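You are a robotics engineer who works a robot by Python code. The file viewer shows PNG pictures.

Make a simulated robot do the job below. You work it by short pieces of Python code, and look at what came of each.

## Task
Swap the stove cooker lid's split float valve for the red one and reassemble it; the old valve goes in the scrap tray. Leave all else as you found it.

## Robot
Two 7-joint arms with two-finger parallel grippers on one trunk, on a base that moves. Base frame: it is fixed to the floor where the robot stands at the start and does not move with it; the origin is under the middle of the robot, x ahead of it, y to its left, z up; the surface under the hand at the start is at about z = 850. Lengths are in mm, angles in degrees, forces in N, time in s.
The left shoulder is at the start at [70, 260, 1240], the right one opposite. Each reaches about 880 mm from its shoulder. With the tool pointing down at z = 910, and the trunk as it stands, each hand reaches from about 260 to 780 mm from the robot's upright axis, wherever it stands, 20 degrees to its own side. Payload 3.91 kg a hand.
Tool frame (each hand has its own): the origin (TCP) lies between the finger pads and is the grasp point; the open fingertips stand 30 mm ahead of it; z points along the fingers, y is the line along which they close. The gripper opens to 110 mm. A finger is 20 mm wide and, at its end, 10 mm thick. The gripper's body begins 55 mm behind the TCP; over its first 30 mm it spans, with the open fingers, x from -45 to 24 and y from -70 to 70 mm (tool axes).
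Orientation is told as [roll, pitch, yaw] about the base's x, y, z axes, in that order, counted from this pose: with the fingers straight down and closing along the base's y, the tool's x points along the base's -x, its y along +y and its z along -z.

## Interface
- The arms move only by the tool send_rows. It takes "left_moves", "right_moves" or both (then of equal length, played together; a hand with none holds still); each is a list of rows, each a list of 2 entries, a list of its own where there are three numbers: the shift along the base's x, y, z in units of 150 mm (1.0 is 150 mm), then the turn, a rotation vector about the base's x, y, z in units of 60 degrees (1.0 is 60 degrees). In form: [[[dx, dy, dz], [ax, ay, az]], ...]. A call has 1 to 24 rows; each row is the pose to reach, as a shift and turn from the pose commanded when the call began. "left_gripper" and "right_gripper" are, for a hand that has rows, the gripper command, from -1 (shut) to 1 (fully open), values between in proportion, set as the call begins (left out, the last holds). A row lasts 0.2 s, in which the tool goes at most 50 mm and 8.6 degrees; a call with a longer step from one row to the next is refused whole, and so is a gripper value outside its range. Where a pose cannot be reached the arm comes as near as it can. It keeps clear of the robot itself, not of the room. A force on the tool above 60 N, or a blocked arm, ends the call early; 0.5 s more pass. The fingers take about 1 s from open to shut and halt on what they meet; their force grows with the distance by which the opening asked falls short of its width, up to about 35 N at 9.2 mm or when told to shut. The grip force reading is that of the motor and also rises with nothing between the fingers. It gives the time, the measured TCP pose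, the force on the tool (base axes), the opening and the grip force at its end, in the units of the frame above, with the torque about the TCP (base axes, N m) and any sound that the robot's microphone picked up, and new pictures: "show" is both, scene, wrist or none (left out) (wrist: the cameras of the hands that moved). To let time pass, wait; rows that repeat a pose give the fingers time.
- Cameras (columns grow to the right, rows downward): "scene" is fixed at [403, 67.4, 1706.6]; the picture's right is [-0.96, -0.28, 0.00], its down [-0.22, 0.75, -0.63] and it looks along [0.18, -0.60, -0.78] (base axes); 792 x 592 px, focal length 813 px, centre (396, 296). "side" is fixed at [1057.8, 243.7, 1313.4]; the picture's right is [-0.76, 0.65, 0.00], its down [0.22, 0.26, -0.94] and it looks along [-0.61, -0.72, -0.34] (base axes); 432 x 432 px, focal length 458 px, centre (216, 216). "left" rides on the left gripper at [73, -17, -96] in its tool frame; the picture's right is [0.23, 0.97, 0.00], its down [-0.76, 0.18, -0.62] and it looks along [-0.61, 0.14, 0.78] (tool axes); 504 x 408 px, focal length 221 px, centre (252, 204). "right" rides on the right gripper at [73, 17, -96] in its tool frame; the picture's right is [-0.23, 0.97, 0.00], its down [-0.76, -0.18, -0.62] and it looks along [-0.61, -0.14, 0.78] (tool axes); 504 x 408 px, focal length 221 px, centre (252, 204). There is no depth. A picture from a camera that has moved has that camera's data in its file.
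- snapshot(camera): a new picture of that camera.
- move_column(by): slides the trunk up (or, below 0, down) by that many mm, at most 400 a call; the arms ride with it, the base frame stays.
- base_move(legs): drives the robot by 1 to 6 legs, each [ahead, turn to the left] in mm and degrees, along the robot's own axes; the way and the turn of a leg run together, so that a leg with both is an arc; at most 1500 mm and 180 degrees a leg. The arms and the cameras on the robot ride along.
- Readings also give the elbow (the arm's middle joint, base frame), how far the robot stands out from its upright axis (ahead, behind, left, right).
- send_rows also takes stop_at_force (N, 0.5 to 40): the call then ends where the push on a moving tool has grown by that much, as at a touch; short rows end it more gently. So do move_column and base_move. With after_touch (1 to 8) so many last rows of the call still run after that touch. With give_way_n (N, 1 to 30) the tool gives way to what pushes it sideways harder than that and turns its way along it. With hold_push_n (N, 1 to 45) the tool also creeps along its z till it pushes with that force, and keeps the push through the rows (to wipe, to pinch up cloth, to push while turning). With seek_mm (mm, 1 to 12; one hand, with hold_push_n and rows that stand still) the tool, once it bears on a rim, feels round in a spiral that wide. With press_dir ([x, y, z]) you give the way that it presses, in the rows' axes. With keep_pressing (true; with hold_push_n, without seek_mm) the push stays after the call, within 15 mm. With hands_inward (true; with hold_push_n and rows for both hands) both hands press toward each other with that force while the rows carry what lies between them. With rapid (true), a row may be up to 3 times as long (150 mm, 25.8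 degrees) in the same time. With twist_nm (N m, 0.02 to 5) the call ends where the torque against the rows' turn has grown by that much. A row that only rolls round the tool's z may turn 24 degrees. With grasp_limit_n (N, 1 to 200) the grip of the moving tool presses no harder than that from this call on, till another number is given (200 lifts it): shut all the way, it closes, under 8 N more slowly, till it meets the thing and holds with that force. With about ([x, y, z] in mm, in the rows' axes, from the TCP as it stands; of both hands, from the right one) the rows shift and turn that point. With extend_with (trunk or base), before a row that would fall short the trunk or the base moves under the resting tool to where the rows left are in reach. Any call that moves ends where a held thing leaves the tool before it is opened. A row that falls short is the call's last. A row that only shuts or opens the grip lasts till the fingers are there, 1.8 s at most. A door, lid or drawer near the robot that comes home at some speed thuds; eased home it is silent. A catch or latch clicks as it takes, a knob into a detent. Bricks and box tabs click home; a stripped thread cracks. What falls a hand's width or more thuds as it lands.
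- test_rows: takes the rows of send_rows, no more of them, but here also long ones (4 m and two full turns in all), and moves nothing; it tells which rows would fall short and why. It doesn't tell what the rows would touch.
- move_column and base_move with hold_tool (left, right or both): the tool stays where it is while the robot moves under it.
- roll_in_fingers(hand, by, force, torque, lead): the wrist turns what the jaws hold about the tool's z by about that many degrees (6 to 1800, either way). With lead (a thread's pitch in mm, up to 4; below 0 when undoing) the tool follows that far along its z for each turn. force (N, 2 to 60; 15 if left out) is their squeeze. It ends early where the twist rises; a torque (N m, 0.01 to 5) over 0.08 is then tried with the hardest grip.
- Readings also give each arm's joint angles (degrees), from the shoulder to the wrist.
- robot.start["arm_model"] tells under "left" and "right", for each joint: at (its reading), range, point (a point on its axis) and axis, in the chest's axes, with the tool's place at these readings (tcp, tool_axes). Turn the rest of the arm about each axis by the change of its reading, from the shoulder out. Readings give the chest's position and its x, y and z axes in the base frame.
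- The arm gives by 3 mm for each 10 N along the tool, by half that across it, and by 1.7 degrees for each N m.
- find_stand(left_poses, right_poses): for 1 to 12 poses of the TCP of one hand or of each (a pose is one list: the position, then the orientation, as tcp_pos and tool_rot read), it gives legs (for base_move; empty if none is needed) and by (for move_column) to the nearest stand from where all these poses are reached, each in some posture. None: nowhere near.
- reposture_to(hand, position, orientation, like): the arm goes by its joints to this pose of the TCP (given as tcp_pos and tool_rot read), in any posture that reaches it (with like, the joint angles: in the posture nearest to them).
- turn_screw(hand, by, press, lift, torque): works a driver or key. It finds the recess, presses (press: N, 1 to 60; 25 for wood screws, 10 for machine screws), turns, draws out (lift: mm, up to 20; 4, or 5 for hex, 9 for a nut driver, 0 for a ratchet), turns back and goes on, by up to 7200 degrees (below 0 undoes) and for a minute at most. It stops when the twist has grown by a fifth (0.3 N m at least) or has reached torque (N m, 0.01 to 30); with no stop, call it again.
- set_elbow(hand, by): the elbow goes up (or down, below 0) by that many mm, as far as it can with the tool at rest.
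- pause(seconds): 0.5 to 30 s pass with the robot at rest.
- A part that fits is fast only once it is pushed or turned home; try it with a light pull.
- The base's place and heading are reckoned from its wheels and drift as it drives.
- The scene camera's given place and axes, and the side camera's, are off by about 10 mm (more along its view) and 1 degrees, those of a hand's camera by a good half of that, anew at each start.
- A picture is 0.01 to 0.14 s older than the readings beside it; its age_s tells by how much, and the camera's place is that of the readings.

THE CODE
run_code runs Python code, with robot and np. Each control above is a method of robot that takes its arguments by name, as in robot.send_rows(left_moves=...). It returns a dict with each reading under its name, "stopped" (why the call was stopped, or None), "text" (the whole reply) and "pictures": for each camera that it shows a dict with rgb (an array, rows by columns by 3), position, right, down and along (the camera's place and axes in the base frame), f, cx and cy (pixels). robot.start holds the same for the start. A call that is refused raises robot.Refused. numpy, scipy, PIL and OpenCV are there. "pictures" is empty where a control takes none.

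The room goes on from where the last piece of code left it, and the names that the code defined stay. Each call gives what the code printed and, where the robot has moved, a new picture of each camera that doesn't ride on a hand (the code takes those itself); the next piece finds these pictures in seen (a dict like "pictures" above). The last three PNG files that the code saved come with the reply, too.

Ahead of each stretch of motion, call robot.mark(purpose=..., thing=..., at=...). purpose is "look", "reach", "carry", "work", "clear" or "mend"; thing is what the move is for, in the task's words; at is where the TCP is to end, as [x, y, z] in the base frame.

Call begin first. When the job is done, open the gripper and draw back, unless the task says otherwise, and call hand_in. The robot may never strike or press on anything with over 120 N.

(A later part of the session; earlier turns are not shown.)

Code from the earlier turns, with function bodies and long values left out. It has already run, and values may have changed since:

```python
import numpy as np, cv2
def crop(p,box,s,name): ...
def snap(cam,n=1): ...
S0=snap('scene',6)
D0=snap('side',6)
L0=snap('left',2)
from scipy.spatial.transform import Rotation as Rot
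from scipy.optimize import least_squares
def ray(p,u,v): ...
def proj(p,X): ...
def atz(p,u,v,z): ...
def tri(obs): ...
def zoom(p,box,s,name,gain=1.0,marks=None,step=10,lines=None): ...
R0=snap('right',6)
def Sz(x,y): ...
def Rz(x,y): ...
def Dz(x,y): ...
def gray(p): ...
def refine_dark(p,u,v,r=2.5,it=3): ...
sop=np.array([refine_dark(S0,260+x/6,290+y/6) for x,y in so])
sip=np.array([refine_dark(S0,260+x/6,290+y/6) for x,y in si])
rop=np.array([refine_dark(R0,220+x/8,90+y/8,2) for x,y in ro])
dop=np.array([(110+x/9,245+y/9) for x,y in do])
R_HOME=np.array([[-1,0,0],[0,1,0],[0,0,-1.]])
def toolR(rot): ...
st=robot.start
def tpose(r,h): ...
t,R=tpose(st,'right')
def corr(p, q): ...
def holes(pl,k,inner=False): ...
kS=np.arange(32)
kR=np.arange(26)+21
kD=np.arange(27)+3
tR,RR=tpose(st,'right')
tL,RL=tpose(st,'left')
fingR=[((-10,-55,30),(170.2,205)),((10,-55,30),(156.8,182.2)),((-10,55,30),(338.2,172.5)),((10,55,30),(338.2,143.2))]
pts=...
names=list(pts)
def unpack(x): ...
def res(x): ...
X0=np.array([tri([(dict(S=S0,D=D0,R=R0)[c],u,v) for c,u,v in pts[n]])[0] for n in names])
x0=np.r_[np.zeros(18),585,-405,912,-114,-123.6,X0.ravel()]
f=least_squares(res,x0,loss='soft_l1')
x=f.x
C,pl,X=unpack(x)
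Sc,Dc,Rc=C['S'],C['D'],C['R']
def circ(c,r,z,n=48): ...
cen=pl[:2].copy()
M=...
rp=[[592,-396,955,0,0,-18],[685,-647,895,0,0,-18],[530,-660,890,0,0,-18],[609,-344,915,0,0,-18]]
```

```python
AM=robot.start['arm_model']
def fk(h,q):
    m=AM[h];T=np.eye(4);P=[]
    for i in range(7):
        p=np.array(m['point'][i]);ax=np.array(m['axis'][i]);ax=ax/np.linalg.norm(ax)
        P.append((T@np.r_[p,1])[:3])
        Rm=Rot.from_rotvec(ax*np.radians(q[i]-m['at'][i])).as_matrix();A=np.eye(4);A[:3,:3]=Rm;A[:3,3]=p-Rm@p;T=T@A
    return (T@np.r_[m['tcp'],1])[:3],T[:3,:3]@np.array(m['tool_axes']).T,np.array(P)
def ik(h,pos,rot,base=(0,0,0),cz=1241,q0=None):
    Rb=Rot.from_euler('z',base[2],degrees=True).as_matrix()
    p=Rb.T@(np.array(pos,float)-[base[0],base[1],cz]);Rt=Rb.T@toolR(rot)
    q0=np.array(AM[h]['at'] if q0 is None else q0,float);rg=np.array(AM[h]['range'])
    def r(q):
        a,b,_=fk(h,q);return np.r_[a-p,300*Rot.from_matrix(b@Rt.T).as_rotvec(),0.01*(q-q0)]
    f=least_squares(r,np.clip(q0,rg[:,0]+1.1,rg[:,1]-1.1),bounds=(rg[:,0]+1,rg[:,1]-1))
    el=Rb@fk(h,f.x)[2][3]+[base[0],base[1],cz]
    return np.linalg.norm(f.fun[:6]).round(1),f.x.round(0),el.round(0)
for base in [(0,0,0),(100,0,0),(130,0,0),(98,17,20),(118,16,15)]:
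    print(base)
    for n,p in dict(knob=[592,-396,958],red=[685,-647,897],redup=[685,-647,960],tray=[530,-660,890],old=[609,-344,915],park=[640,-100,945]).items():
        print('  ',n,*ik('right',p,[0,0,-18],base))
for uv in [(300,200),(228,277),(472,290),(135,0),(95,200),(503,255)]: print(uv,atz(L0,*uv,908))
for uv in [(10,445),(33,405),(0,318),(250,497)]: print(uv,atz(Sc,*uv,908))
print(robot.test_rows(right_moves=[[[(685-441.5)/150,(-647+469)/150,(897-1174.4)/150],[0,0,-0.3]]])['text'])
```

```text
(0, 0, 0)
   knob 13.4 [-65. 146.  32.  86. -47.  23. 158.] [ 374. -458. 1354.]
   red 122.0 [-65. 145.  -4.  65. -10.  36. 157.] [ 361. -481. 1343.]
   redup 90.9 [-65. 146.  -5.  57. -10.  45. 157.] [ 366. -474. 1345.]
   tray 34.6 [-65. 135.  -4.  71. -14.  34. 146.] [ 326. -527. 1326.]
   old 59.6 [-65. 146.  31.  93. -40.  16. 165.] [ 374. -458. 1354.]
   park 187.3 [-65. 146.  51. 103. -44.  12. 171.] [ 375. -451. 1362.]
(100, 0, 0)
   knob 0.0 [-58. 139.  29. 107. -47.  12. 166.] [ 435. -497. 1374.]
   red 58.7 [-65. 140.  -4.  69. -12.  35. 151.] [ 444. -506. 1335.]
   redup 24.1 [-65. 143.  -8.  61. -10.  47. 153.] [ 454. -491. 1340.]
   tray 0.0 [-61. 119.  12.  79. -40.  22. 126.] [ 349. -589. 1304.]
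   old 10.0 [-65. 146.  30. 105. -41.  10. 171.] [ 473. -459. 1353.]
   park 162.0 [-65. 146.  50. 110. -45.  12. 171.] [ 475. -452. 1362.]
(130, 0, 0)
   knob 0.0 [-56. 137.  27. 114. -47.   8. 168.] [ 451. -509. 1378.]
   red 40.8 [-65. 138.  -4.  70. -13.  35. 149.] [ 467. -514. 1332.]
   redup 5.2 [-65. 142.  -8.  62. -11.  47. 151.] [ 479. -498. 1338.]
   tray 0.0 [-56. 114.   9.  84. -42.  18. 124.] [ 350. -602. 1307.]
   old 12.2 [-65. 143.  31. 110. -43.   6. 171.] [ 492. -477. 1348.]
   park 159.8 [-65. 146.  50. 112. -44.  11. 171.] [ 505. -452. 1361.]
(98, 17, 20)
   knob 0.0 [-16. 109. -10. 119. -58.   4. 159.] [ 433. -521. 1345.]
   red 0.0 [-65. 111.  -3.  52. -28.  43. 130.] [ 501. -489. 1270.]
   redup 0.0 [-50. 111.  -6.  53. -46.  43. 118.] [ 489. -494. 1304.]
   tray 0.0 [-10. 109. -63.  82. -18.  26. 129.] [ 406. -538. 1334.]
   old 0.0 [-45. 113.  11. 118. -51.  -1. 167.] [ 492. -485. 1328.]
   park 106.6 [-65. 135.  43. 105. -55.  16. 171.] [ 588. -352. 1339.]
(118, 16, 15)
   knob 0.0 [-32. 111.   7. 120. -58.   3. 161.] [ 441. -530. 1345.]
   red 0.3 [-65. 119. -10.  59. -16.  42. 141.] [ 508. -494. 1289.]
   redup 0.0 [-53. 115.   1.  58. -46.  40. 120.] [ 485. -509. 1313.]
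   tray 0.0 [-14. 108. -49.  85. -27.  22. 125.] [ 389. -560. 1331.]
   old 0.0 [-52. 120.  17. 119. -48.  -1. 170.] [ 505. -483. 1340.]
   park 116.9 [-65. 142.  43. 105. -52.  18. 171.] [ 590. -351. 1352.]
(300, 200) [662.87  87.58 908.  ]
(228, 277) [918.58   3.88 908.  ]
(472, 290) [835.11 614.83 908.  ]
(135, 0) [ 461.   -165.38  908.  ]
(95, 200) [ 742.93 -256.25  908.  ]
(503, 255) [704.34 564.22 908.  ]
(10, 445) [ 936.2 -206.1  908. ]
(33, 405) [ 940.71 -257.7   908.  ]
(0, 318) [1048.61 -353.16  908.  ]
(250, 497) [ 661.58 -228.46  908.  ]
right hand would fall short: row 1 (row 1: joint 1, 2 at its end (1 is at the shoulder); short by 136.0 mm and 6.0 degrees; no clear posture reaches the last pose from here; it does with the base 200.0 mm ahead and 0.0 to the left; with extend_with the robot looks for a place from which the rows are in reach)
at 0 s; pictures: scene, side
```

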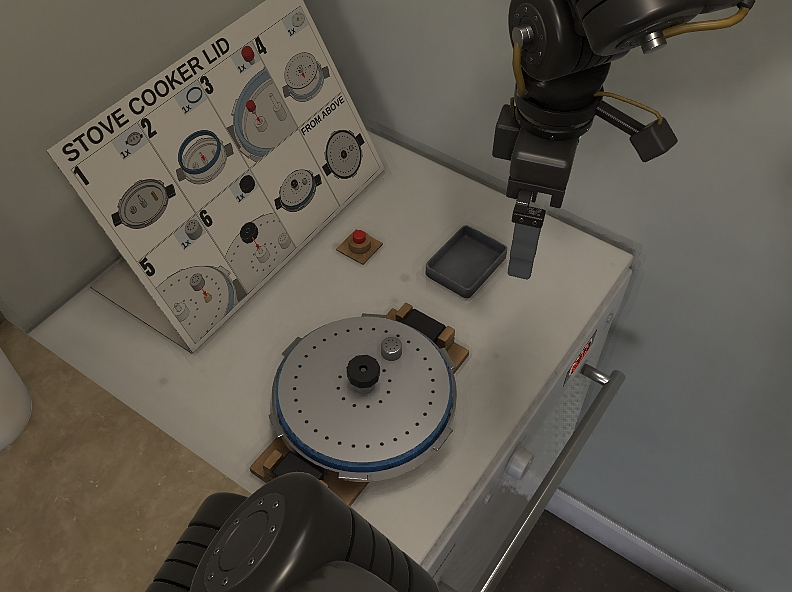

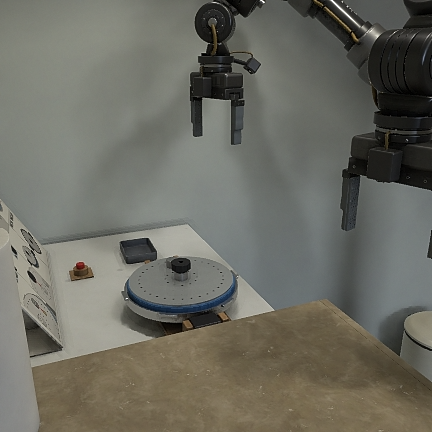

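```python
def rodr(ax,a):
    K=np.array([[0,-ax[2],ax[1]],[ax[2],0,-ax[0]],[-ax[1],ax[0],0]]);return np.eye(3)+np.sin(a)*K+(1-np.cos(a))*K@K
MM={h:dict(P=np.array(AM[h]['point']),A=np.array(AM[h]['axis'])/np.linalg.norm(AM[h]['axis'],axis=1)[:,None],at=np.array(AM[h]['at']),rg=np.array(AM[h]['range']),tcp=np.array(AM[h]['tcp']),ta=np.array(AM[h]['tool_axes']).T) for h in AM}
def fkj(h,q):
    m=MM[h];R=np.eye(3);t=np.zeros(3);P=np.zeros((7,3));A=np.zeros((7,3))
    for i in range(7):
        P[i]=R@m['P'][i]+t;A[i]=R@m['A'][i]
        Rm=rodr(m['A'][i],np.radians(q[i]-m['at'][i]));t=t+R@(m['P'][i]-Rm@m['P'][i]);R=R@Rm
    e=R@m['tcp']+t
    J=np.vstack([np.cross(A,e-P).T,300*A.T])*np.pi/180
    return e,R@m['ta'],J,P
def ik2(h,pos,rot,base,cz,q0=None,n=80,center=0.15):
    m=MM[h];Rb=rodr([0,0,1],np.radians(base[2]))
    p=Rb.T@(np.array(pos,float)-[base[0],base[1],cz]);Rt=Rb.T@toolR(rot)
    q=np.array(m['at'] if q0 is None else q0,float);lo,hi=m['rg'].T
    for it in range(n):
        e,R,J,P=fkj(h,q)
        err=np.r_[p-e,300*Rot.from_matrix(Rt@R.T).as_rotvec()]
        s=min(1,40/(np.linalg.norm(err)+1e-9))
        g=(np.exp(-(q-lo)/12)-np.exp(-(hi-q)/12))*20*center
        Wt=np.where((q<=lo+0.01)|(q>=hi-0.01),0.05,1.)
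        Jp=(Wt[:,None]*J.T)@np.linalg.inv(J@(Wt[:,None]*J.T)+0.01*np.eye(6))
        dq=Jp@(err*s)+(np.eye(7)-Jp@J)@g*(it<n-8)
        q=np.clip(q+np.clip(dq,-8,8),lo,hi)
    e,R,J,P=fkj(h,q)
    err=np.linalg.norm(np.r_[p-e,300*Rot.from_matrix(Rt@R.T).as_rotvec()])
    return round(err,1),q.round(0),np.minimum(q-lo,hi-q).min().round(0),(Rb@P[3]+[base[0],base[1],cz]).round(0)
T=dict(knob=[592,-396,958,20],red=[685,-647,897,0],redup=[685,-647,960,0],tray=[530,-660,890,0],old=[609,-344,915,20],park=[640,-115,945,40],parkup=[640,-115,1010,40])
for base in [(130,0,0),(98,17,20),(60,15,28)]:
  for cz in (1140,1040,940):
    print(base,cz)
    for n,p in T.items():
        print('  ',n,*ik2('right',p[:3],[0,0,p[3]+base[2]],base,cz))
```

```text
(130, 0, 0) 1140
   knob 0.0 [-43. 135.  31. 116. -58.  20. 129.] 12.0 [ 409. -515. 1328.]
   red 0.0 [-63. 138.   6.  57. -36.  48. 115.] 3.0 [ 468. -509. 1241.]
   redup 0.0 [-57. 140.   5.  56. -44.  53. 110.] 7.0 [ 461. -501. 1273.]
   tray 0.0 [-34. 118.  -2.  89. -52.  24. 105.] 29.0 [ 323. -595. 1270.]
   old 0.0 [-54. 140.  38. 115. -55.  14. 137.] 7.0 [ 458. -487. 1301.]
   park 138.9 [-66. 147.  73. 106. -74.  16. 138.] 0.0 [ 508. -441. 1268.]
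   parkup 130.9 [-66. 147.  82. 103. -84.  21. 135.] 0.0 [ 507. -440. 1272.]
(130, 0, 0) 1040
   knob 0.0 [-31. 138.  32. 112. -65.  33. 126.] 9.0 [ 372. -499. 1279.]
   red 0.0 [-54. 142.   3.  54. -47.  57. 107.] 5.0 [ 460. -492. 1191.]
   redup 0.0 [-50. 146.  -5.  50. -47.  66. 106.] 1.0 [ 460. -473. 1217.]
   tray 0.0 [-22. 125.  -7.  88. -58.  34. 103.] 22.0 [ 308. -570. 1230.]
   old 0.0 [-42. 141.  41. 113. -63.  27. 135.] 6.0 [ 420. -484. 1253.]
   park 130.3 [-63. 147.  82. 101. -84.  25. 134.] 0.0 [ 500. -440. 1188.]
   parkup 139.2 [-54. 147.  79.  97. -84.  34. 129.] 0.0 [ 474. -440. 1231.]
(130, 0, 0) 940
   knob 0.0 [-22. 145.  30. 102. -72.  47. 116.] 2.0 [ 344. -462. 1227.]
   red 17.9 [-50. 147.  -8.  45. -50.  73. 101.] 0.0 [ 462. -470. 1118.]
   redup 7.3 [-45. 147. -31.  40.  36.  85. 172.] 0.0 [ 437. -479. 1139.]
   tray 0.0 [-17. 135. -10.  82. -63.  47.  97.] 12.0 [ 307. -531. 1184.]
   old 0.0 [-31. 145.  41. 106. -70.  41. 128.] 2.0 [ 385. -460. 1204.]
   park 148.1 [-49. 147.  77.  93. -84.  39. 126.] 0.0 [ 458. -441. 1152.]
   parkup 174.2 [-41. 147.  70.  86. -84.  48. 118.] 0.0 [ 424. -441. 1187.]
(98, 17, 20) 1140
   knob 0.0 [ -3. 121. -16. 121. -58.  18. 103.] 23.0 [ 400. -498. 1329.]
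   red 0.0 [-41. 114. -15.  55. -45.  46.  81.] 25.0 [ 485. -489. 1232.]
   redup 0.0 [-34. 119. -21.  55. -50.  51.  78.] 28.0 [ 481. -478. 1268.]
   tray 0.0 [ 23. 114. -65.  84. -52.  26.  75.] 32.0 [ 338. -551. 1265.]
   old 0.0 [-21. 119.   0. 123. -56.  11. 112.] 21.0 [ 456. -480. 1303.]
   park 0.0 [-51. 142.  44. 120. -58.  16. 124.] 5.0 [ 568. -318. 1318.]
   parkup 0.0 [-44. 142.  46. 118. -63.  25. 122.] 5.0 [ 543. -326. 1352.]
(98, 17, 20) 1040
   knob 0.0 [  4. 131. -12. 118. -63.  33.  99.] 16.0 [ 363. -472. 1284.]
   red 0.0 [-32. 122. -24.  53. -52.  56.  77.] 25.0 [ 481. -468. 1187.]
   redup 0.0 [-31. 127. -30.  49. -52.  66.  74.] 20.0 [ 486. -448. 1212.]
   tray 0.0 [ 17. 124. -56.  84. -57.  36.  73.] 23.0 [ 328. -525. 1226.]
   old 0.0 [ -8. 127.  -1. 121. -61.  26. 110.] 20.0 [ 413. -466. 1262.]
   park 0.0 [-39. 143.  47. 117. -65.  30. 121.] 4.0 [ 528. -328. 1270.]
   parkup 0.0 [-32. 145.  46. 111. -69.  40. 116.] 2.0 [ 499. -323. 1303.]
(98, 17, 20) 940
   knob 0.0 [  6. 141.  -8. 108. -70.  47.  90.] 6.0 [ 338. -432. 1231.]
   red 0.0 [-32. 130. -35.  45. -51.  73.  74.] 17.0 [ 492. -435. 1122.]
   redup 0.0 [-34. 134. -44.  38. -43.  87.  77.] 13.0 [ 497. -419. 1134.]
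   tray 0.0 [  9. 133. -52.  78. -61.  49.  67.] 14.0 [ 336. -485. 1180.]
   old 0.0 [ -1. 136.   1. 114. -67.  41. 104.] 11.0 [ 375. -438. 1212.]
   park 0.0 [-30. 146.  49. 107. -75.  44. 112.] 1.0 [ 489. -319. 1213.]
   parkup 24.9 [-27. 147.  49.  97. -84.  51. 100.] 0.0 [ 473. -321. 1226.]
(60, 15, 28) 1140
   knob 0.0 [ 11. 122. -33. 117. -58.  19.  90.] 25.0 [ 389. -479. 1326.]
   red 0.0 [-37. 109. -27.  45. -42.  53.  72.] 29.0 [ 492. -460. 1211.]
   redup 0.0 [-31. 114. -33.  44. -47.  59.  69.] 33.0 [ 491. -450. 1245.]
   tray 0.0 [ 33. 116. -80.  77. -50.  30.  65.] 31.0 [ 346. -527. 1261.]
   old 0.0 [ -4. 117. -20. 119. -56.  13.  99.] 25.0 [ 440. -465. 1299.]
   park 0.0 [-44. 135.  31. 119. -56.  17. 112.] 12.0 [ 551. -308. 1323.]
   parkup 0.0 [-35. 136.  32. 117. -61.  26. 111.] 11.0 [ 525. -316. 1357.]
(60, 15, 28) 1040
   knob 0.0 [ 13. 132. -27. 113. -63.  33.  86.] 15.0 [ 356. -451. 1283.]
   red 0.0 [-29. 117. -37.  43. -48.  64.  68.] 30.0 [ 492. -442. 1162.]
   redup 0.0 [-30. 121. -44.  38. -46.  74.  67.] 26.0 [ 496. -426. 1184.]
   tray 0.0 [ 24. 125. -69.  76. -57.  39.  61.] 22.0 [ 338. -503. 1219.]
   old 0.0 [  4. 127. -18. 118. -61.  27.  98.] 20.0 [ 401. -447. 1261.]
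   park 0.0 [-31. 137.  32. 116. -63.  31. 109.] 10.0 [ 510. -316. 1275.]
   parkup 0.0 [-24. 141.  32. 111. -68.  40. 104.] 6.0 [ 482. -310. 1307.]
(60, 15, 28) 940
   knob 0.0 [ 11. 142. -22. 103. -70.  48.  77.] 5.0 [ 335. -409. 1230.]
   red 0.0 [-30. 124. -49.  35. -42.  81.  70.] 23.0 [ 497. -419. 1094.]
   redup 0.0 [-28. 126. -58.  29. -27.  92.  82.] 21.0 [ 491. -415. 1108.]
   tray 0.0 [ 13. 132. -64.  70. -60.  54.  56.] 15.0 [ 350. -464. 1170.]
   old 0.0 [  7. 136. -13. 111. -67.  41.  91.] 11.0 [ 368. -417. 1211.]
   park 0.0 [-21. 144.  31. 107. -70.  45. 101.] 3.0 [ 466. -302. 1223.]
   parkup 1.2 [-20. 147.  36.  96. -84.  52.  88.] 0.0 [ 455. -285. 1238.]
at 0 s; pictures: none, as the robot has not moved
```

```python
last={}
def show(r,h='right'):
    last.update({k:v for k,v in r.items() if k!='pictures'})
    print('t',r.get('t'),'stop:',r['stopped'],'| pos',r[h+'_tcp_pos'],'rot',r[h+'_tool_rot'],'F',r[h+'_wrist_force'],'T',r[h+'_wrist_torque'],'w',r[h+'_gripper_width'],'g',r[h+'_grip_force'],'q',r[h+'_joint angles'])
    return r
robot.mark(purpose='reach',thing='stove cooker lid (stand from which lid, red valve and scrap tray are in reach)',at=[668,-203,1084])
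r=show(robot.base_move(legs=[[66,27]]));print(r['text'])
```

```text
t 2.5 stop: None | pos [669.6, -203.0, 1174.8] rot [0.1, 0.1, 27.0] F [0.0, 0.3, 0.2] T [0.02, 0.04, 0.0] w 110.0 g 0.1 q [-21.5, 135.7, 18.7, 107.8, -65.4, 36.3, 132.5]
t: 2.5
left_tcp_pos: [545.2, 229.1, 1114.7]
left_tool_rot: [0.1, 0.0, 27.0]
left_wrist_force: [0.4, 0.4, 0.0]
left_wrist_torque: [0.0, 0.01, 0.01]
left_gripper_width: 109.5
left_grip_force: 0.1
left_joint angles: [128.9, -10.9, -128.4, 83.2, -47.0, 42.9, -172.4]
left_elbow: [318.5, 326.6, 1458.0]
right_tcp_pos: [669.6, -203.0, 1174.8]
right_tool_rot: [0.1, 0.1, 27.0]
right_wrist_force: [0.0, 0.3, 0.2]
right_wrist_torque: [0.02, 0.04, 0.0]
right_gripper_width: 110.0
right_grip_force: 0.1
right_joint angles: [-21.5, 135.7, 18.7, 107.8, -65.4, 36.3, 132.5]
right_elbow: [476.6, -356.8, 1487.3]
trunk travel left (down, up): [-750.0, 190.0]
robot x, y, heading: [64.9, 12.7, 27.2]
stands out: [574.0, 284.0, 326.0, 601.0]
chest position: [63.4, 14.3, 1239.4]
chest axes: [[0.8907, 0.4546, 0.0003], [-0.4546, 0.8907, 0.0008], [0.0001, -0.0009, 1.0]]
at 2 s; pictures: scene, side
```

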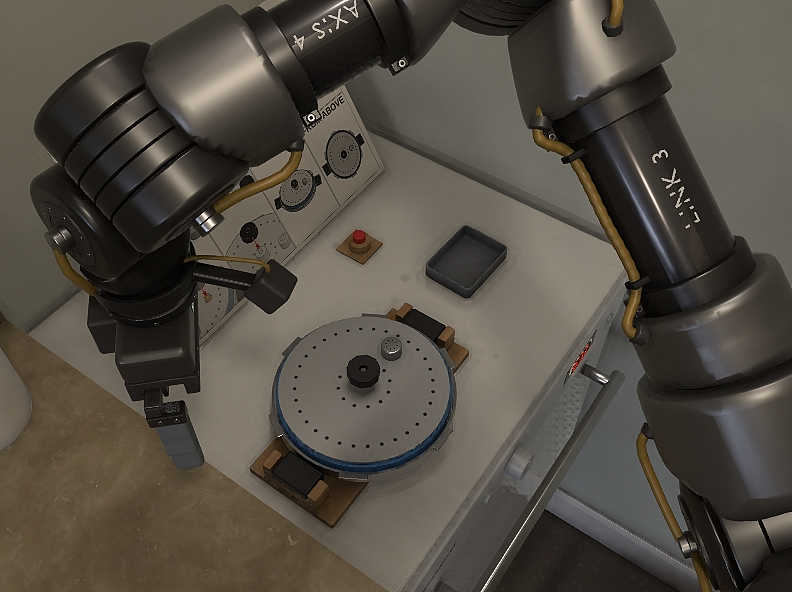

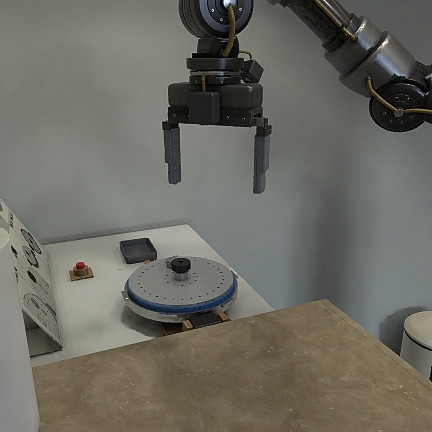

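```python
R1=snap('right',4);L1=snap('left',2);r1=dict(last)
crop(R1,(0,0,504,408),2.5,'r.png');crop(L1,(0,0,504,408),2.5,'l.png')
base=(63.4,14.3,27.05)
for cz in (1170,1150,1130):
  print(cz)
  for n,p in T.items():
    print('  ',n,*ik2('right',p[:3],[0,0,p[3]+20],base,cz))
```

```text
1170
   knob 0.0 [  8. 118. -32. 117. -58.  15.  99.] 26.0 [ 401. -489. 1336.]
   red 0.0 [-44. 108. -21.  46. -38.  51.  84.] 22.0 [ 493. -466. 1226.]
   redup 0.0 [-34. 112. -28.  46. -46.  55.  78.] 32.0 [ 490. -460. 1262.]
   tray 0.0 [ 33. 113. -83.  78. -47.  28.  74.] 34.0 [ 351. -534. 1274.]
   old 0.0 [-11. 114. -16. 118. -55.   9. 107.] 26.0 [ 453. -471. 1308.]
   park 0.0 [-49. 136.  32. 118. -54.  13. 121.] 11.0 [ 564. -304. 1337.]
   parkup 0.0 [-40. 136.  34. 118. -59.  22. 120.] 11.0 [ 539. -315. 1371.]
1150
   knob 0.0 [  9. 120. -31. 117. -58.  18.  99.] 26.0 [ 394. -485. 1329.]
   red 0.0 [-40. 109. -23.  46. -42.  52.  81.] 26.0 [ 491. -465. 1218.]
   redup 0.0 [-32. 114. -30.  46. -48.  57.  77.] 33.0 [ 490. -456. 1252.]
   tray 0.0 [ 32. 115. -80.  78. -49.  29.  73.] 32.0 [ 346. -532. 1265.]
   old 0.0 [ -8. 116. -16. 119. -56.  11. 107.] 25.0 [ 446. -469. 1302.]
   park 0.0 [-46. 136.  33. 119. -56.  16. 121.] 11.0 [ 557. -308. 1327.]
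   parkup 0.0 [-38. 137.  34. 118. -61.  25. 120.] 10.0 [ 531. -316. 1361.]
1130
   knob 0.0 [ 10. 123. -30. 117. -59.  20.  98.] 24.0 [ 387. -480. 1322.]
   red 0.0 [-37. 110. -26.  46. -44.  53.  79.] 29.0 [ 490. -463. 1209.]
   redup 0.0 [-31. 115. -32.  45. -48.  59.  76.] 32.0 [ 490. -452. 1242.]
   tray 0.0 [ 31. 117. -77.  78. -51.  30.  73.] 30.0 [ 343. -529. 1257.]
   old 0.0 [ -5. 118. -17. 119. -57.  14. 108.] 25.0 [ 438. -466. 1296.]
   park 0.0 [-44. 136.  33. 118. -57.  18. 121.] 11.0 [ 549. -311. 1318.]
   parkup 0.0 [-35. 137.  34. 117. -62.  27. 119.] 10.0 [ 523. -317. 1351.]
at 2 s; pictures: r.png, l.png
```

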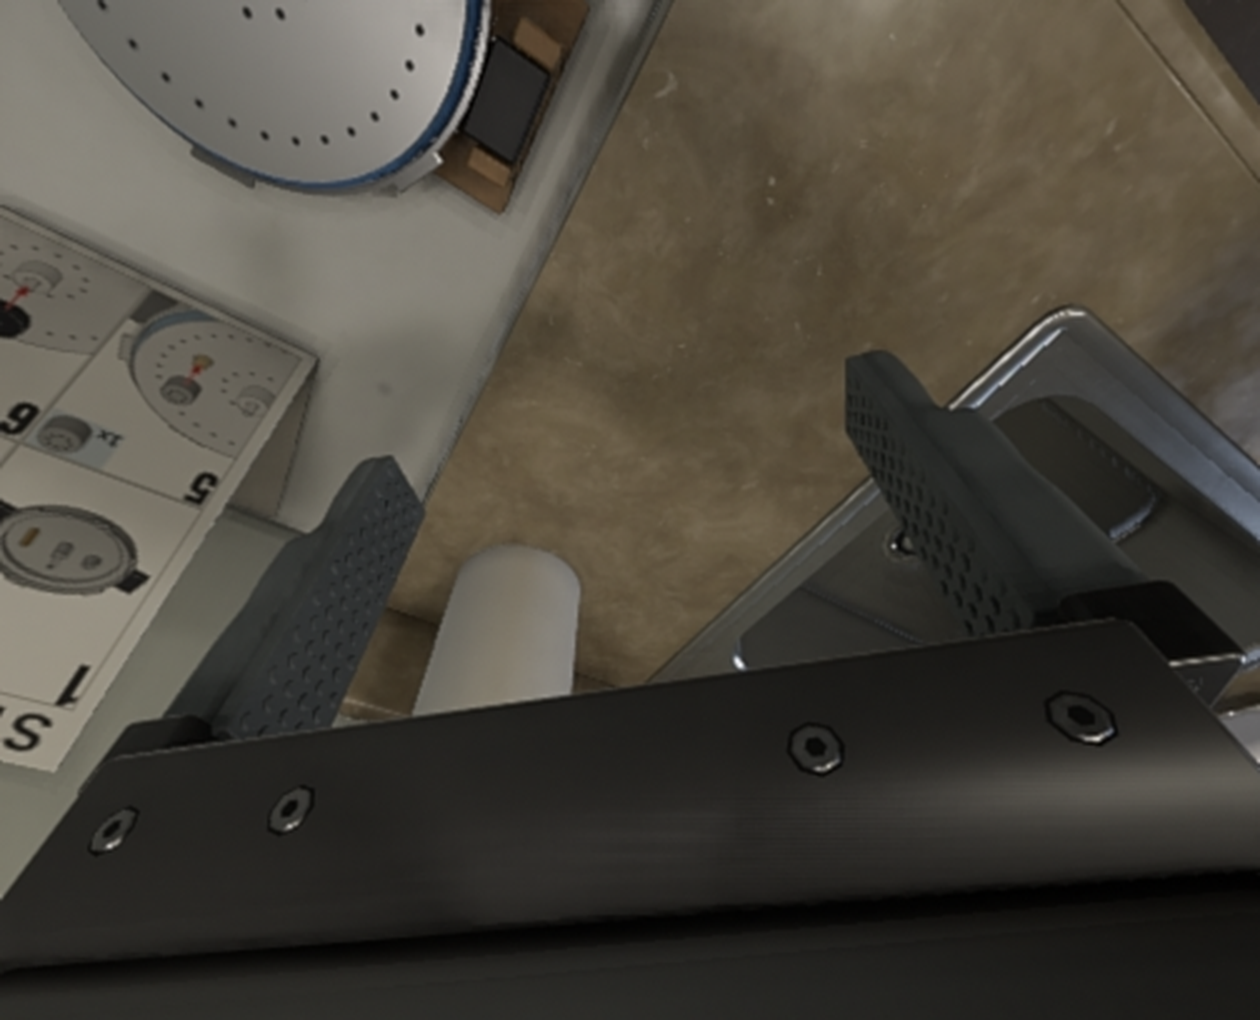

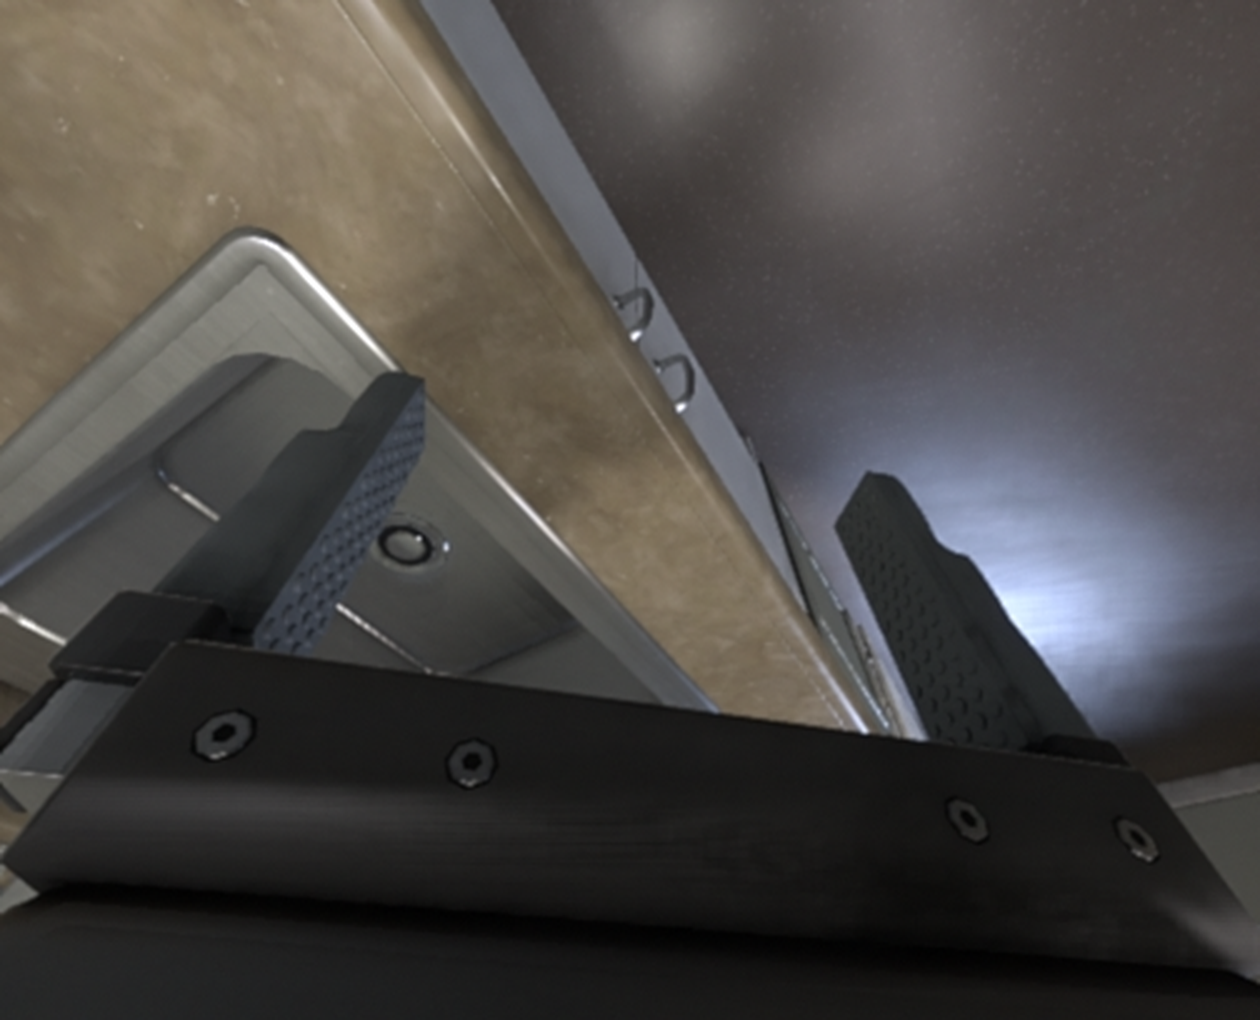

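```python
from scipy.interpolate import PchipInterpolator
def cur(h='right'): return np.array(last[h+'_tcp_pos'],float),toolR(last[h+'_tool_rot'])
def gcmd(w): return float(np.clip(w/55-1,-1,1))
def path_rows(pts,yaw=None,step=35,h='right',nmin=2,rot=None,ease=True,rspan=(0,1)):
    p0,R0_=cur(h);P=np.vstack([p0,np.atleast_2d(np.array(pts,float))])
    d=np.r_[0,np.cumsum(np.maximum(np.linalg.norm(np.diff(P,axis=0),axis=1),1e-3))]
    sp=PchipInterpolator(d,P)
    uu=np.linspace(0,d[-1],400);Q=sp(uu);s=np.r_[0,np.cumsum(np.linalg.norm(np.diff(Q,axis=0),axis=1)+1e-9)]
    if rot is None and yaw is not None: rot=[0,0,yaw]
    rv=np.zeros(3) if rot is None else np.degrees(Rot.from_matrix(toolR(rot)@R0_.T).as_rotvec())
    for n in range(nmin,25):
        t=np.arange(1,n+1)/n
        e=(0.35*t+0.65*t*t*(3-2*t)) if ease else t
        X=sp(np.interp(e*s[-1],s,uu))-p0
        A=np.outer(np.clip((e-rspan[0])/(rspan[1]-rspan[0]),0,1),rv)
        if np.linalg.norm(np.diff(np.vstack([[0,0,0],X]),axis=0),axis=1).max()<=step and np.linalg.norm(np.diff(np.vstack([[0,0,0],A]),axis=0),axis=1).max()<=8.2: break
    return [[(x/150).tolist(),(a/60).tolist()] for x,a in zip(X,A)]
def go(pts,yaw=None,w=None,step=35,nmin=2,rot=None,ease=True,rspan=(0,1),test=True,**kw):
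    rows=path_rows(pts,yaw,step,nmin=nmin,rot=rot,ease=ease,rspan=rspan)
    if test:
        t=robot.test_rows(right_moves=rows)['text']
        if 'short' in t and 'would fall short' in t: print('NOT SENT',t); return None
    if w is not None: kw['right_gripper']=gcmd(w)
    return show(robot.send_rows(right_moves=rows,**kw))
robot.mark(purpose='reach',thing='knob of the cooker lid',at=[592,-396,1015])
r=show(robot.move_column(by=-80))
R2=snap('right',3);r2=dict(last)
print(robot.test_rows(right_moves=path_rows([[592,-396,1015]],20))['text'])
go([[592,-396,1015]],yaw=20,w=58)
R3=snap('right',4);r3=dict(last)
crop(R3,(0,0,504,408),2.5,'r.png')
```

```text
t 4.0 stop: None | pos [669.2, -202.1, 1098.0] rot [0.0, 0.1, 27.0] F [-0.1, -0.3, -0.7] T [0.0, -0.02, 0.01] w 110.0 g 0.0 q [-21.4, 135.7, 18.8, 107.7, -65.5, 36.4, 132.4]
every row is in reach
t 6.3 stop: None | pos [591.6, -395.2, 1013.1] rot [0.1, 0.1, 19.8] F [-0.6, 0.5, -0.5] T [0.0, 0.03, -0.02] w 57.4 g 0.1 q [14.5, 120.8, -26.3, 116.2, -67.9, 22.6, 116.7]
at 6 s; pictures: scene, side, r.png
```

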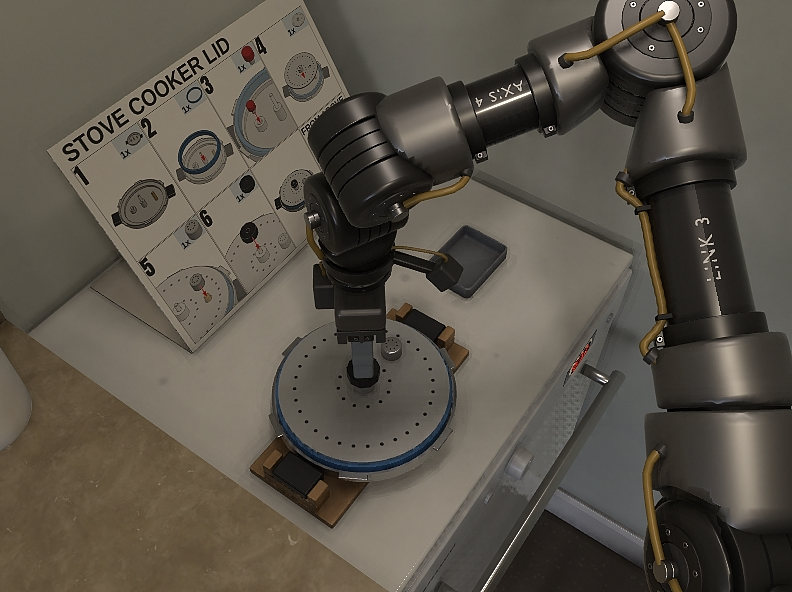

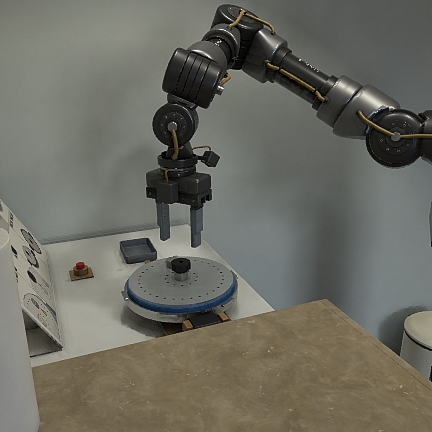

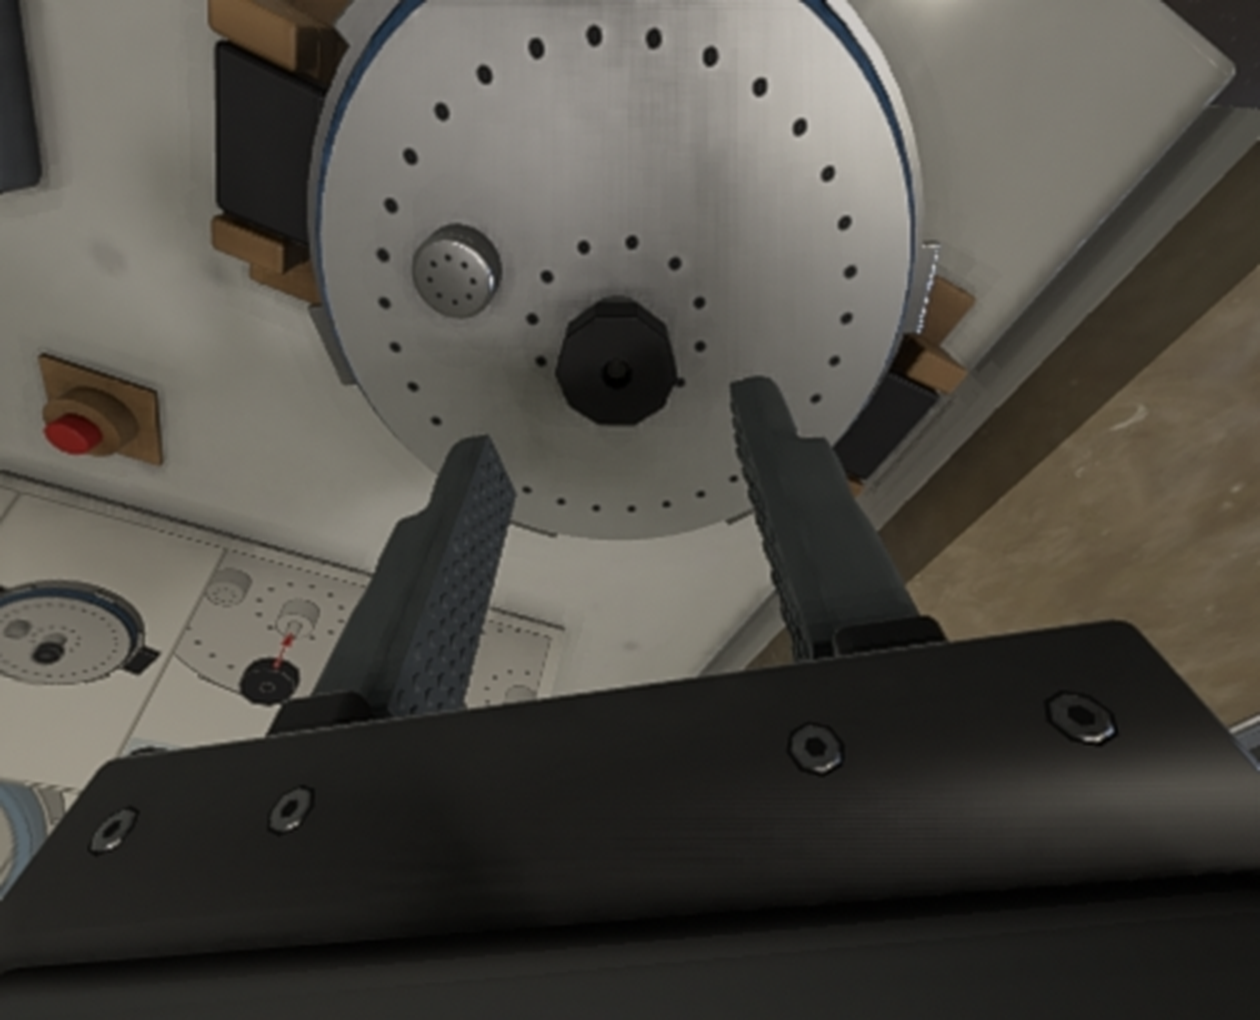

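```python
mount=x[12:18].copy();xS=x[0:6].copy();xD=x[6:12].copy();pl0=pl.copy();X0c=dict(zip(names,X))
for p,r in ((R0,st),(R1,r1),(R2,r2),(R3,r3)):
    t,R=tpose(r,'right');print(R.T@(p['position']-t),R.T@p['along'],R.T@p['right'])
def match(p,pl,mount,tol=4):
    pc=corr(p,mount);out=[]
    for inner,ks in ((False,range(32)),(True,range(12))):
        for k in ks:
            Xh=holes(np.r_[pl[:3],pl[4] if inner else pl[3]],k,inner);u,v=proj(pc,Xh)
            if not(7<u<497 and 7<v<270):continue
            d=(Xh-pc['position'])@pc['along'];rr=1.9*221.4/d+1.3
            a=refine_dark(p,u,v,rr+1.5,3)
            if a is None:continue
            a=refine_dark(p,*a,rr,2)
            if a is None or np.hypot(a[0]-u,a[1]-v)>tol:continue
            g=gray(p);ring=[g[int(np.clip(a[1]+(rr+1.5)*np.sin(t),0,407)),int(np.clip(a[0]+(rr+1.5)*np.cos(t),0,503))] for t in np.linspace(0,6.28,16)]
            if min(ring)<0.72*np.median(ring) or g[int(a[1]),int(a[0])]>0.8*np.median(ring):continue
            out.append((inner,k,a[0],a[1],a[0]-u,a[1]-v))
    return np.array(out)
for p in (R0,R1,R2,R3):
    m=match(p,pl0,mount);print(len(m),m[:,4:].mean(0),m[:,4:].std(0))
pc=corr(R3,mount)
zoom(R3,(130,0,370,220),5,'a.png',1.3,np.vstack([proj(pc,holes(pl0,range(32))),proj(pc,circ(cen,18,940.6))]))
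```

```text
[ 72.37  16.23 -96.5 ] [-0.61 -0.14  0.78] [-0.23  0.97 -0.  ]
[ 71.56  16.45 -97.25] [-0.61 -0.14  0.78] [-0.23  0.97  0.  ]
[ 72.9   15.4  -95.67] [-0.61 -0.14  0.78] [-0.23  0.97 -0.  ]
[ 70.97  15.77 -96.05] [-0.61 -0.14  0.78] [-0.22  0.97 -0.  ]
35 [ 0.06 -0.02] [0.48 0.16]
12 [0.55 2.82] [0.11 0.16]
10 [0.07 2.48] [0.12 0.12]
27 [1.15 2.48] [0.56 0.79]
at 6 s; pictures: a.png
```

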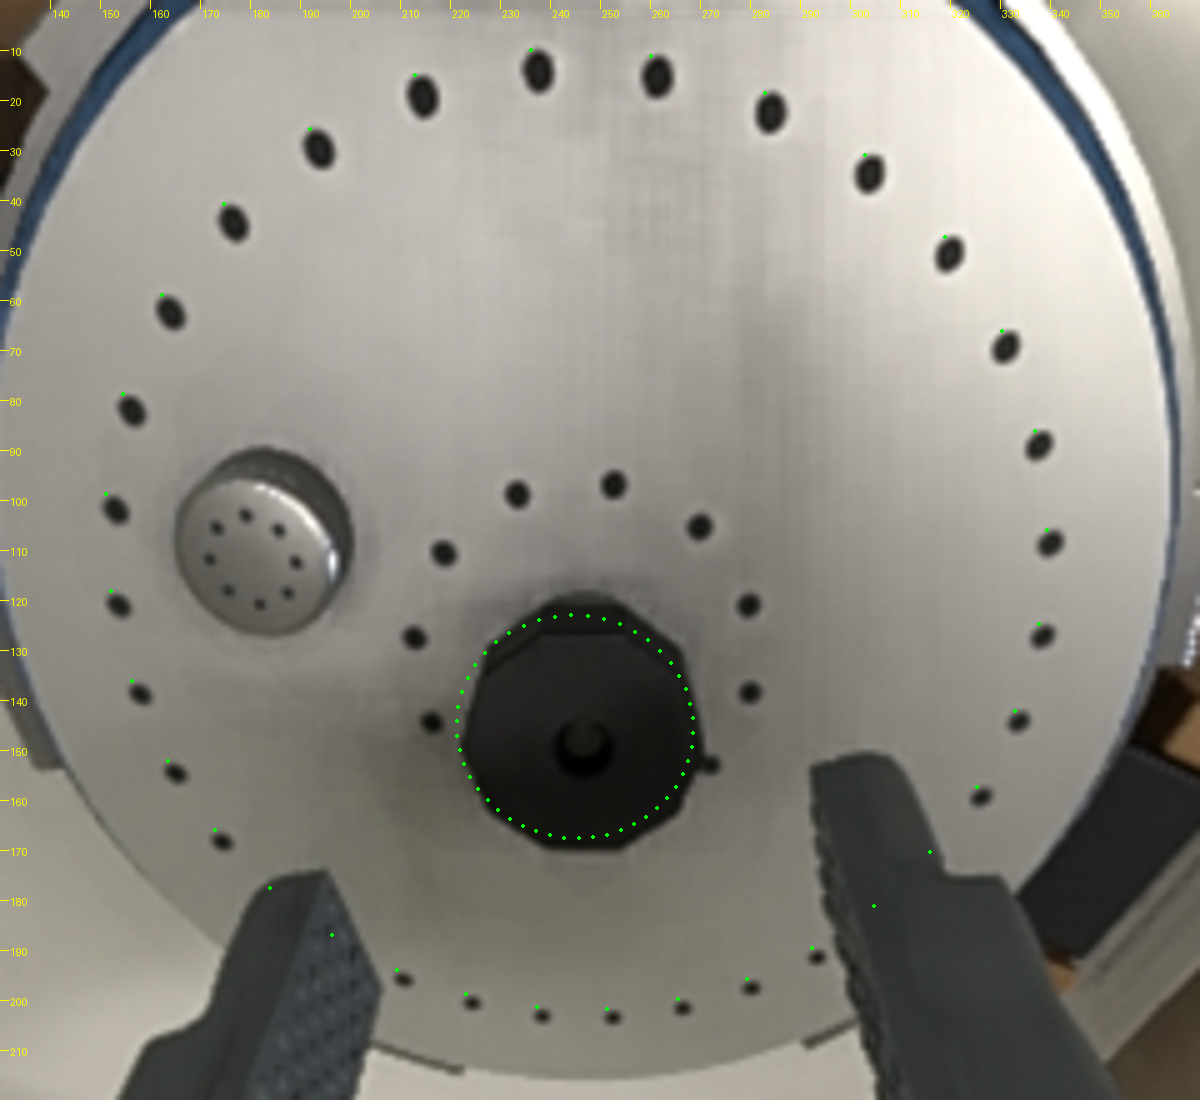

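```python
for i in range(3):
    r=robot.snapshot(camera='right');p=r['pictures']['right'];print(r.keys() if i==0 else '',r.get('right_tcp_pos'),r.get('right_tool_rot'),p['position'],p['along'].tolist())
print(r['text'])
# forward kinematics from joints
def fkbase(r,h='right'):
    e,R,J,P=fkj(h,np.array(r[h+'_joint angles']));A=np.array(r['chest axes']).T
    return A@e+r['chest position'],A@R
for r_,p in ((st,R0),(r1,R1),(r2,R2),(r3,R3)):
    e,R=fkbase(r_);t,Rt=tpose(r_,'right')
    Cc=np.stack([p['right'],p['down'],p['along']],1)
    print(e,t,np.degrees(Rot.from_matrix(Rt.T@Cc).as_rotvec()),np.degrees(Rot.from_matrix(R@Rt.T).as_rotvec()))
```

```text
dict_keys(['stopped', 'text', 'taken', 'pictures']) None None [ 519.7 -404.5 1109.3] [0.6166, 0.075, -0.7837]
 None None [ 519.7 -404.5 1109.3] [0.6166, 0.075, -0.7837]
 None None [ 519.7 -404.5 1109.3] [0.6166, 0.075, -0.7837]
taken
[ 442.26 -469.81 1176.41] [ 441.5 -469.  1174.4] [-27.39 -34.56  98.84] [ 0.08  0.   -0.17]
[ 669.37 -202.93 1175.  ] [ 669.6 -203.  1174.8] [-27.39 -34.62  98.59] [ 0.01 -0.11 -0.01]
[ 668.68 -202.94 1097.42] [ 669.2 -202.1 1098. ] [-27.61 -34.55  98.68] [ 0.15 -0.17  0.02]
[ 591.55 -394.38 1012.11] [ 591.6 -395.2 1013.1] [-27.44 -34.44  98.64] [0.06 0.02 0.14]
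at 6 s; pictures: none, as the robot has not moved
```

```python
def camC(p):
    Cc=np.stack([p['right'],p['down'],p['along']],1);u,s,vt=np.linalg.svd(Cc);return u@vt
pN=np.array([73.,17,-96]);
fw=-pN*0+np.array([-0.61,-0.14,0.78])
offs=[];rots=[]
for r_,p in ((st,R0),(r1,R1),(r2,R2),(r3,R3)):
    t,Rt=tpose(r_,'right');offs.append(Rt.T@(p['position']-t));rots.append(Rt.T@camC(p))
pN=np.mean(offs,0);CN=Rot.from_matrix(np.array(rots)).mean().as_matrix();print(pN,CN)
def view(p,r_):
    t,Rt=tpose(r_,'right');R2_=camC(p)@CN.T;t2=p['position']-R2_@pN
    Rm=Rot.from_matrix(np.array([Rt,R2_])).mean().as_matrix()
    return dict(t=0.6*t+0.4*t2,R=Rm,rgb=p['rgb'],w=r_['right_gripper_width'])
def cam(v,mount,dp=None):
    t,R=v['t'],v['R']
    if dp is not None: t=t+dp[:3];R=Rot.from_rotvec(np.radians(dp[3:])).as_matrix()@R
    Cc=R@CN
    p=dict(position=t+R@pN,right=Cc[:,0],down=Cc[:,1],along=Cc[:,2],f=221.4,cx=252.,cy=204.,rgb=v['rgb'])
    return corr(p,mount)
VT=dict(t=np.zeros(3),R=np.eye(3),rgb=None)
def match2(pc,pl,tol=4):
    return match(pc,pl,np.zeros(6),tol)
V0,V1,V2,V3=[view(p,r_) for r_,p in ((st,R0),(r1,R1),(r2,R2),(r3,R3))]
pl1=pl0.copy();pl1[:2]+=[2,1.5]
for v in (V1,V2,V3): v['m']=match2(cam(v,mount),pl1);print(len(v['m']),v['m'][:,4:].mean(0))
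V0['m']=match2(cam(V0,mount),pl0,1.0)
fing=[(a,uv) for a,uv in fingR]+[((-10,-28.7,30),(130+383/5,990/5)),((10,-28.7,30),(130+327/5,869/5)),((10,28.7,30),(130+810/5,768/5))]
def hres(pc,pl,m):
    Xh=np.array([holes(np.r_[pl[:3],pl[4] if i else pl[3]],k,bool(i)) for i,k in m[:,:2]])
    return (proj(pc,Xh)-m[:,2:4]).ravel()
def fit(views,mount,pl,old=True):
    n=len(views)
    def res(x):
        mo=x[:6];pl=x[6:11];dp=x[11:11+6*n].reshape(n,6);g=x[11+6*n:];r=[]
        for v,d in zip(views,dp):
            r+=[hres(cam(v,mo,d),pl,v['m'])/0.15,d/[.45,.45,.45,.08,.08,.08]]
        pc=cam(VT,mo)
        for a,uv in fing: r+=[(proj(pc,np.array(a)*[1+g[0]/10,1,1]+[0,np.sign(a[1])*g[1],g[2]])-uv)/0.4]
        r+=[g/[0.5,0.5,0.5],mo/[4,4,8,.6,.6,.6]]
        return np.concatenate(r)
    f=least_squares(res,np.r_[mount,pl,np.zeros(6*n+3)],loss='soft_l1')
    sd=np.sqrt(np.diag(np.linalg.inv(f.jac.T@f.jac)))
    print('cost',f.cost,len(f.fun),'\nmount',f.x[:6],sd[:6],'\npl',f.x[6:11],sd[6:11],'g',f.x[-3:]);
    for v,d in zip(views,f.x[11:11+6*n].reshape(n,6)): v['dp']=d;print(d,np.std(hres(cam(v,f.x[:6],d),f.x[6:11],v['m'])))
    return f.x[:6],f.x[6:11]
mount,pl1=fit([V1,V2,V3],mount,pl1)
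pc=cam(V3,mount,V3['dp'])
capd=[(217,527),(246,515),(279,529),(296,562),(288,593),(260,604),(228,590),(210,559)]
cp=np.array([atz(pc,130+a/5,b/5,pl1[2]+16) for a,b in capd]);print('cap',cp.mean(0),np.linalg.norm(cp-cp.mean(0),axis=1))
kv=[(546,632),(618,632),(487,671),(545,849),(622,849),(682,812),(703,758),(487,812)]
kp=np.array([atz(pc,130+a/5,b/5,pl1[2]+33.6) for a,b in kv])-pl1[:3];print(np.hypot(kp[:,0],kp[:,1]),np.degrees(np.arctan2(kp[:,1],kp[:,0])))
print('red',atz(pc,73/2.5,433/2.5,pl1[2]-32.7))
```

```text
[ 71.95  15.96 -96.37] [[-0.23 -0.76 -0.61]
 [ 0.97 -0.18 -0.14]
 [-0.   -0.62  0.78]]
12 [-0.72  0.22]
11 [-1.96  0.02]
36 [-0.3  -0.28]
cost 38.40241516594117 159 
mount [ 4.14 -5.8   6.35 -0.53  0.08  0.27] [0.31 0.42 1.25 0.1  0.11 0.09] 
pl [ 592.35 -395.42  909.42 -113.52 -122.88] [0.74 0.4  1.2  0.13 0.16] g [-0.35  0.98 -0.05]
[-0.   -0.06  0.11 -0.03 -0.01 -0.03] 0.044508110873208634
[ 0.    0.29 -0.26  0.05 -0.01 -0.01] 0.04394781824090994
[-0.   -0.2   0.11 -0.01  0.01  0.03] 0.3749386793899489
cap [ 575.5  -447.89  925.42] [6.55 6.51 6.59 6.49 6.58 6.56 6.5  6.52]
[18.73 18.79 18.55 18.58 18.5  18.97 18.55 18.76] [-157.87  170.27 -125.13  -13.7    25.91   62.11   92.1   -48.76]
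red [ 681.04 -641.57  876.72]
at 6 s; pictures: none, as the robot has not moved
```

```python
def prune(v,mount,pl,th=0.6):
    e=hres(cam(v,mount,v.get('dp')),pl,v['m']).reshape(-1,2);k=np.linalg.norm(e,axis=1)<th;v['m']=v['m'][k];return (~k).sum()
V3['m']=match2(cam(V3,mount,V3['dp']),pl1,1.0);print(len(V3['m']),prune(V3,mount,pl1))
mount,pl1=fit([V1,V2,V3],mount,pl1)
robot.mark(purpose='reach',thing='knob of the cooker lid',at=[592.4,-395.5,960.5])
go([[592.4,-395.5,960.5]],yaw=23,step=20)
def look(pl=None,tol=3,n=3):
    p=snap('right',n);v=view(p,last);v['r']=dict(last)
    if pl is not None: v['m']=match2(cam(v,mount),pl,tol);print('holes',len(v['m']),v['m'][:,4:].mean(0) if len(v['m']) else '')
    return v
V4=look(pl1)
crop(V4['rgb'],(0,0,504,408),2.5,'r.png')
```

```text
35 0
cost 11.296968641260726 157 
mount [ 4.16 -5.82  6.35 -0.54  0.07  0.27] [0.31 0.42 1.25 0.1  0.11 0.09] 
pl [ 592.36 -395.42  909.42 -113.52 -122.88] [0.75 0.39 1.2  0.13 0.16] g [-0.35  0.98 -0.05]
[-0.01 -0.06  0.11 -0.03 -0.01 -0.03] 0.04409309123997363
[ 0.01  0.29 -0.26  0.05 -0.01 -0.01] 0.0434434987570856
[ 0.   -0.19  0.12 -0.01  0.01  0.03] 0.05399904454652879
t 7.6 stop: None | pos [592.7, -396.7, 960.4] rot [0.1, 0.1, 23.1] F [-0.8, 0.8, -0.1] T [0.0, 0.01, -0.02] w 57.4 g 0.0 q [13.8, 115.6, -30.5, 116.9, -65.3, 15.5, 114.3]
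holes 27 [-1.48 -1.68]
at 8 s; pictures: scene, side, r.png
```

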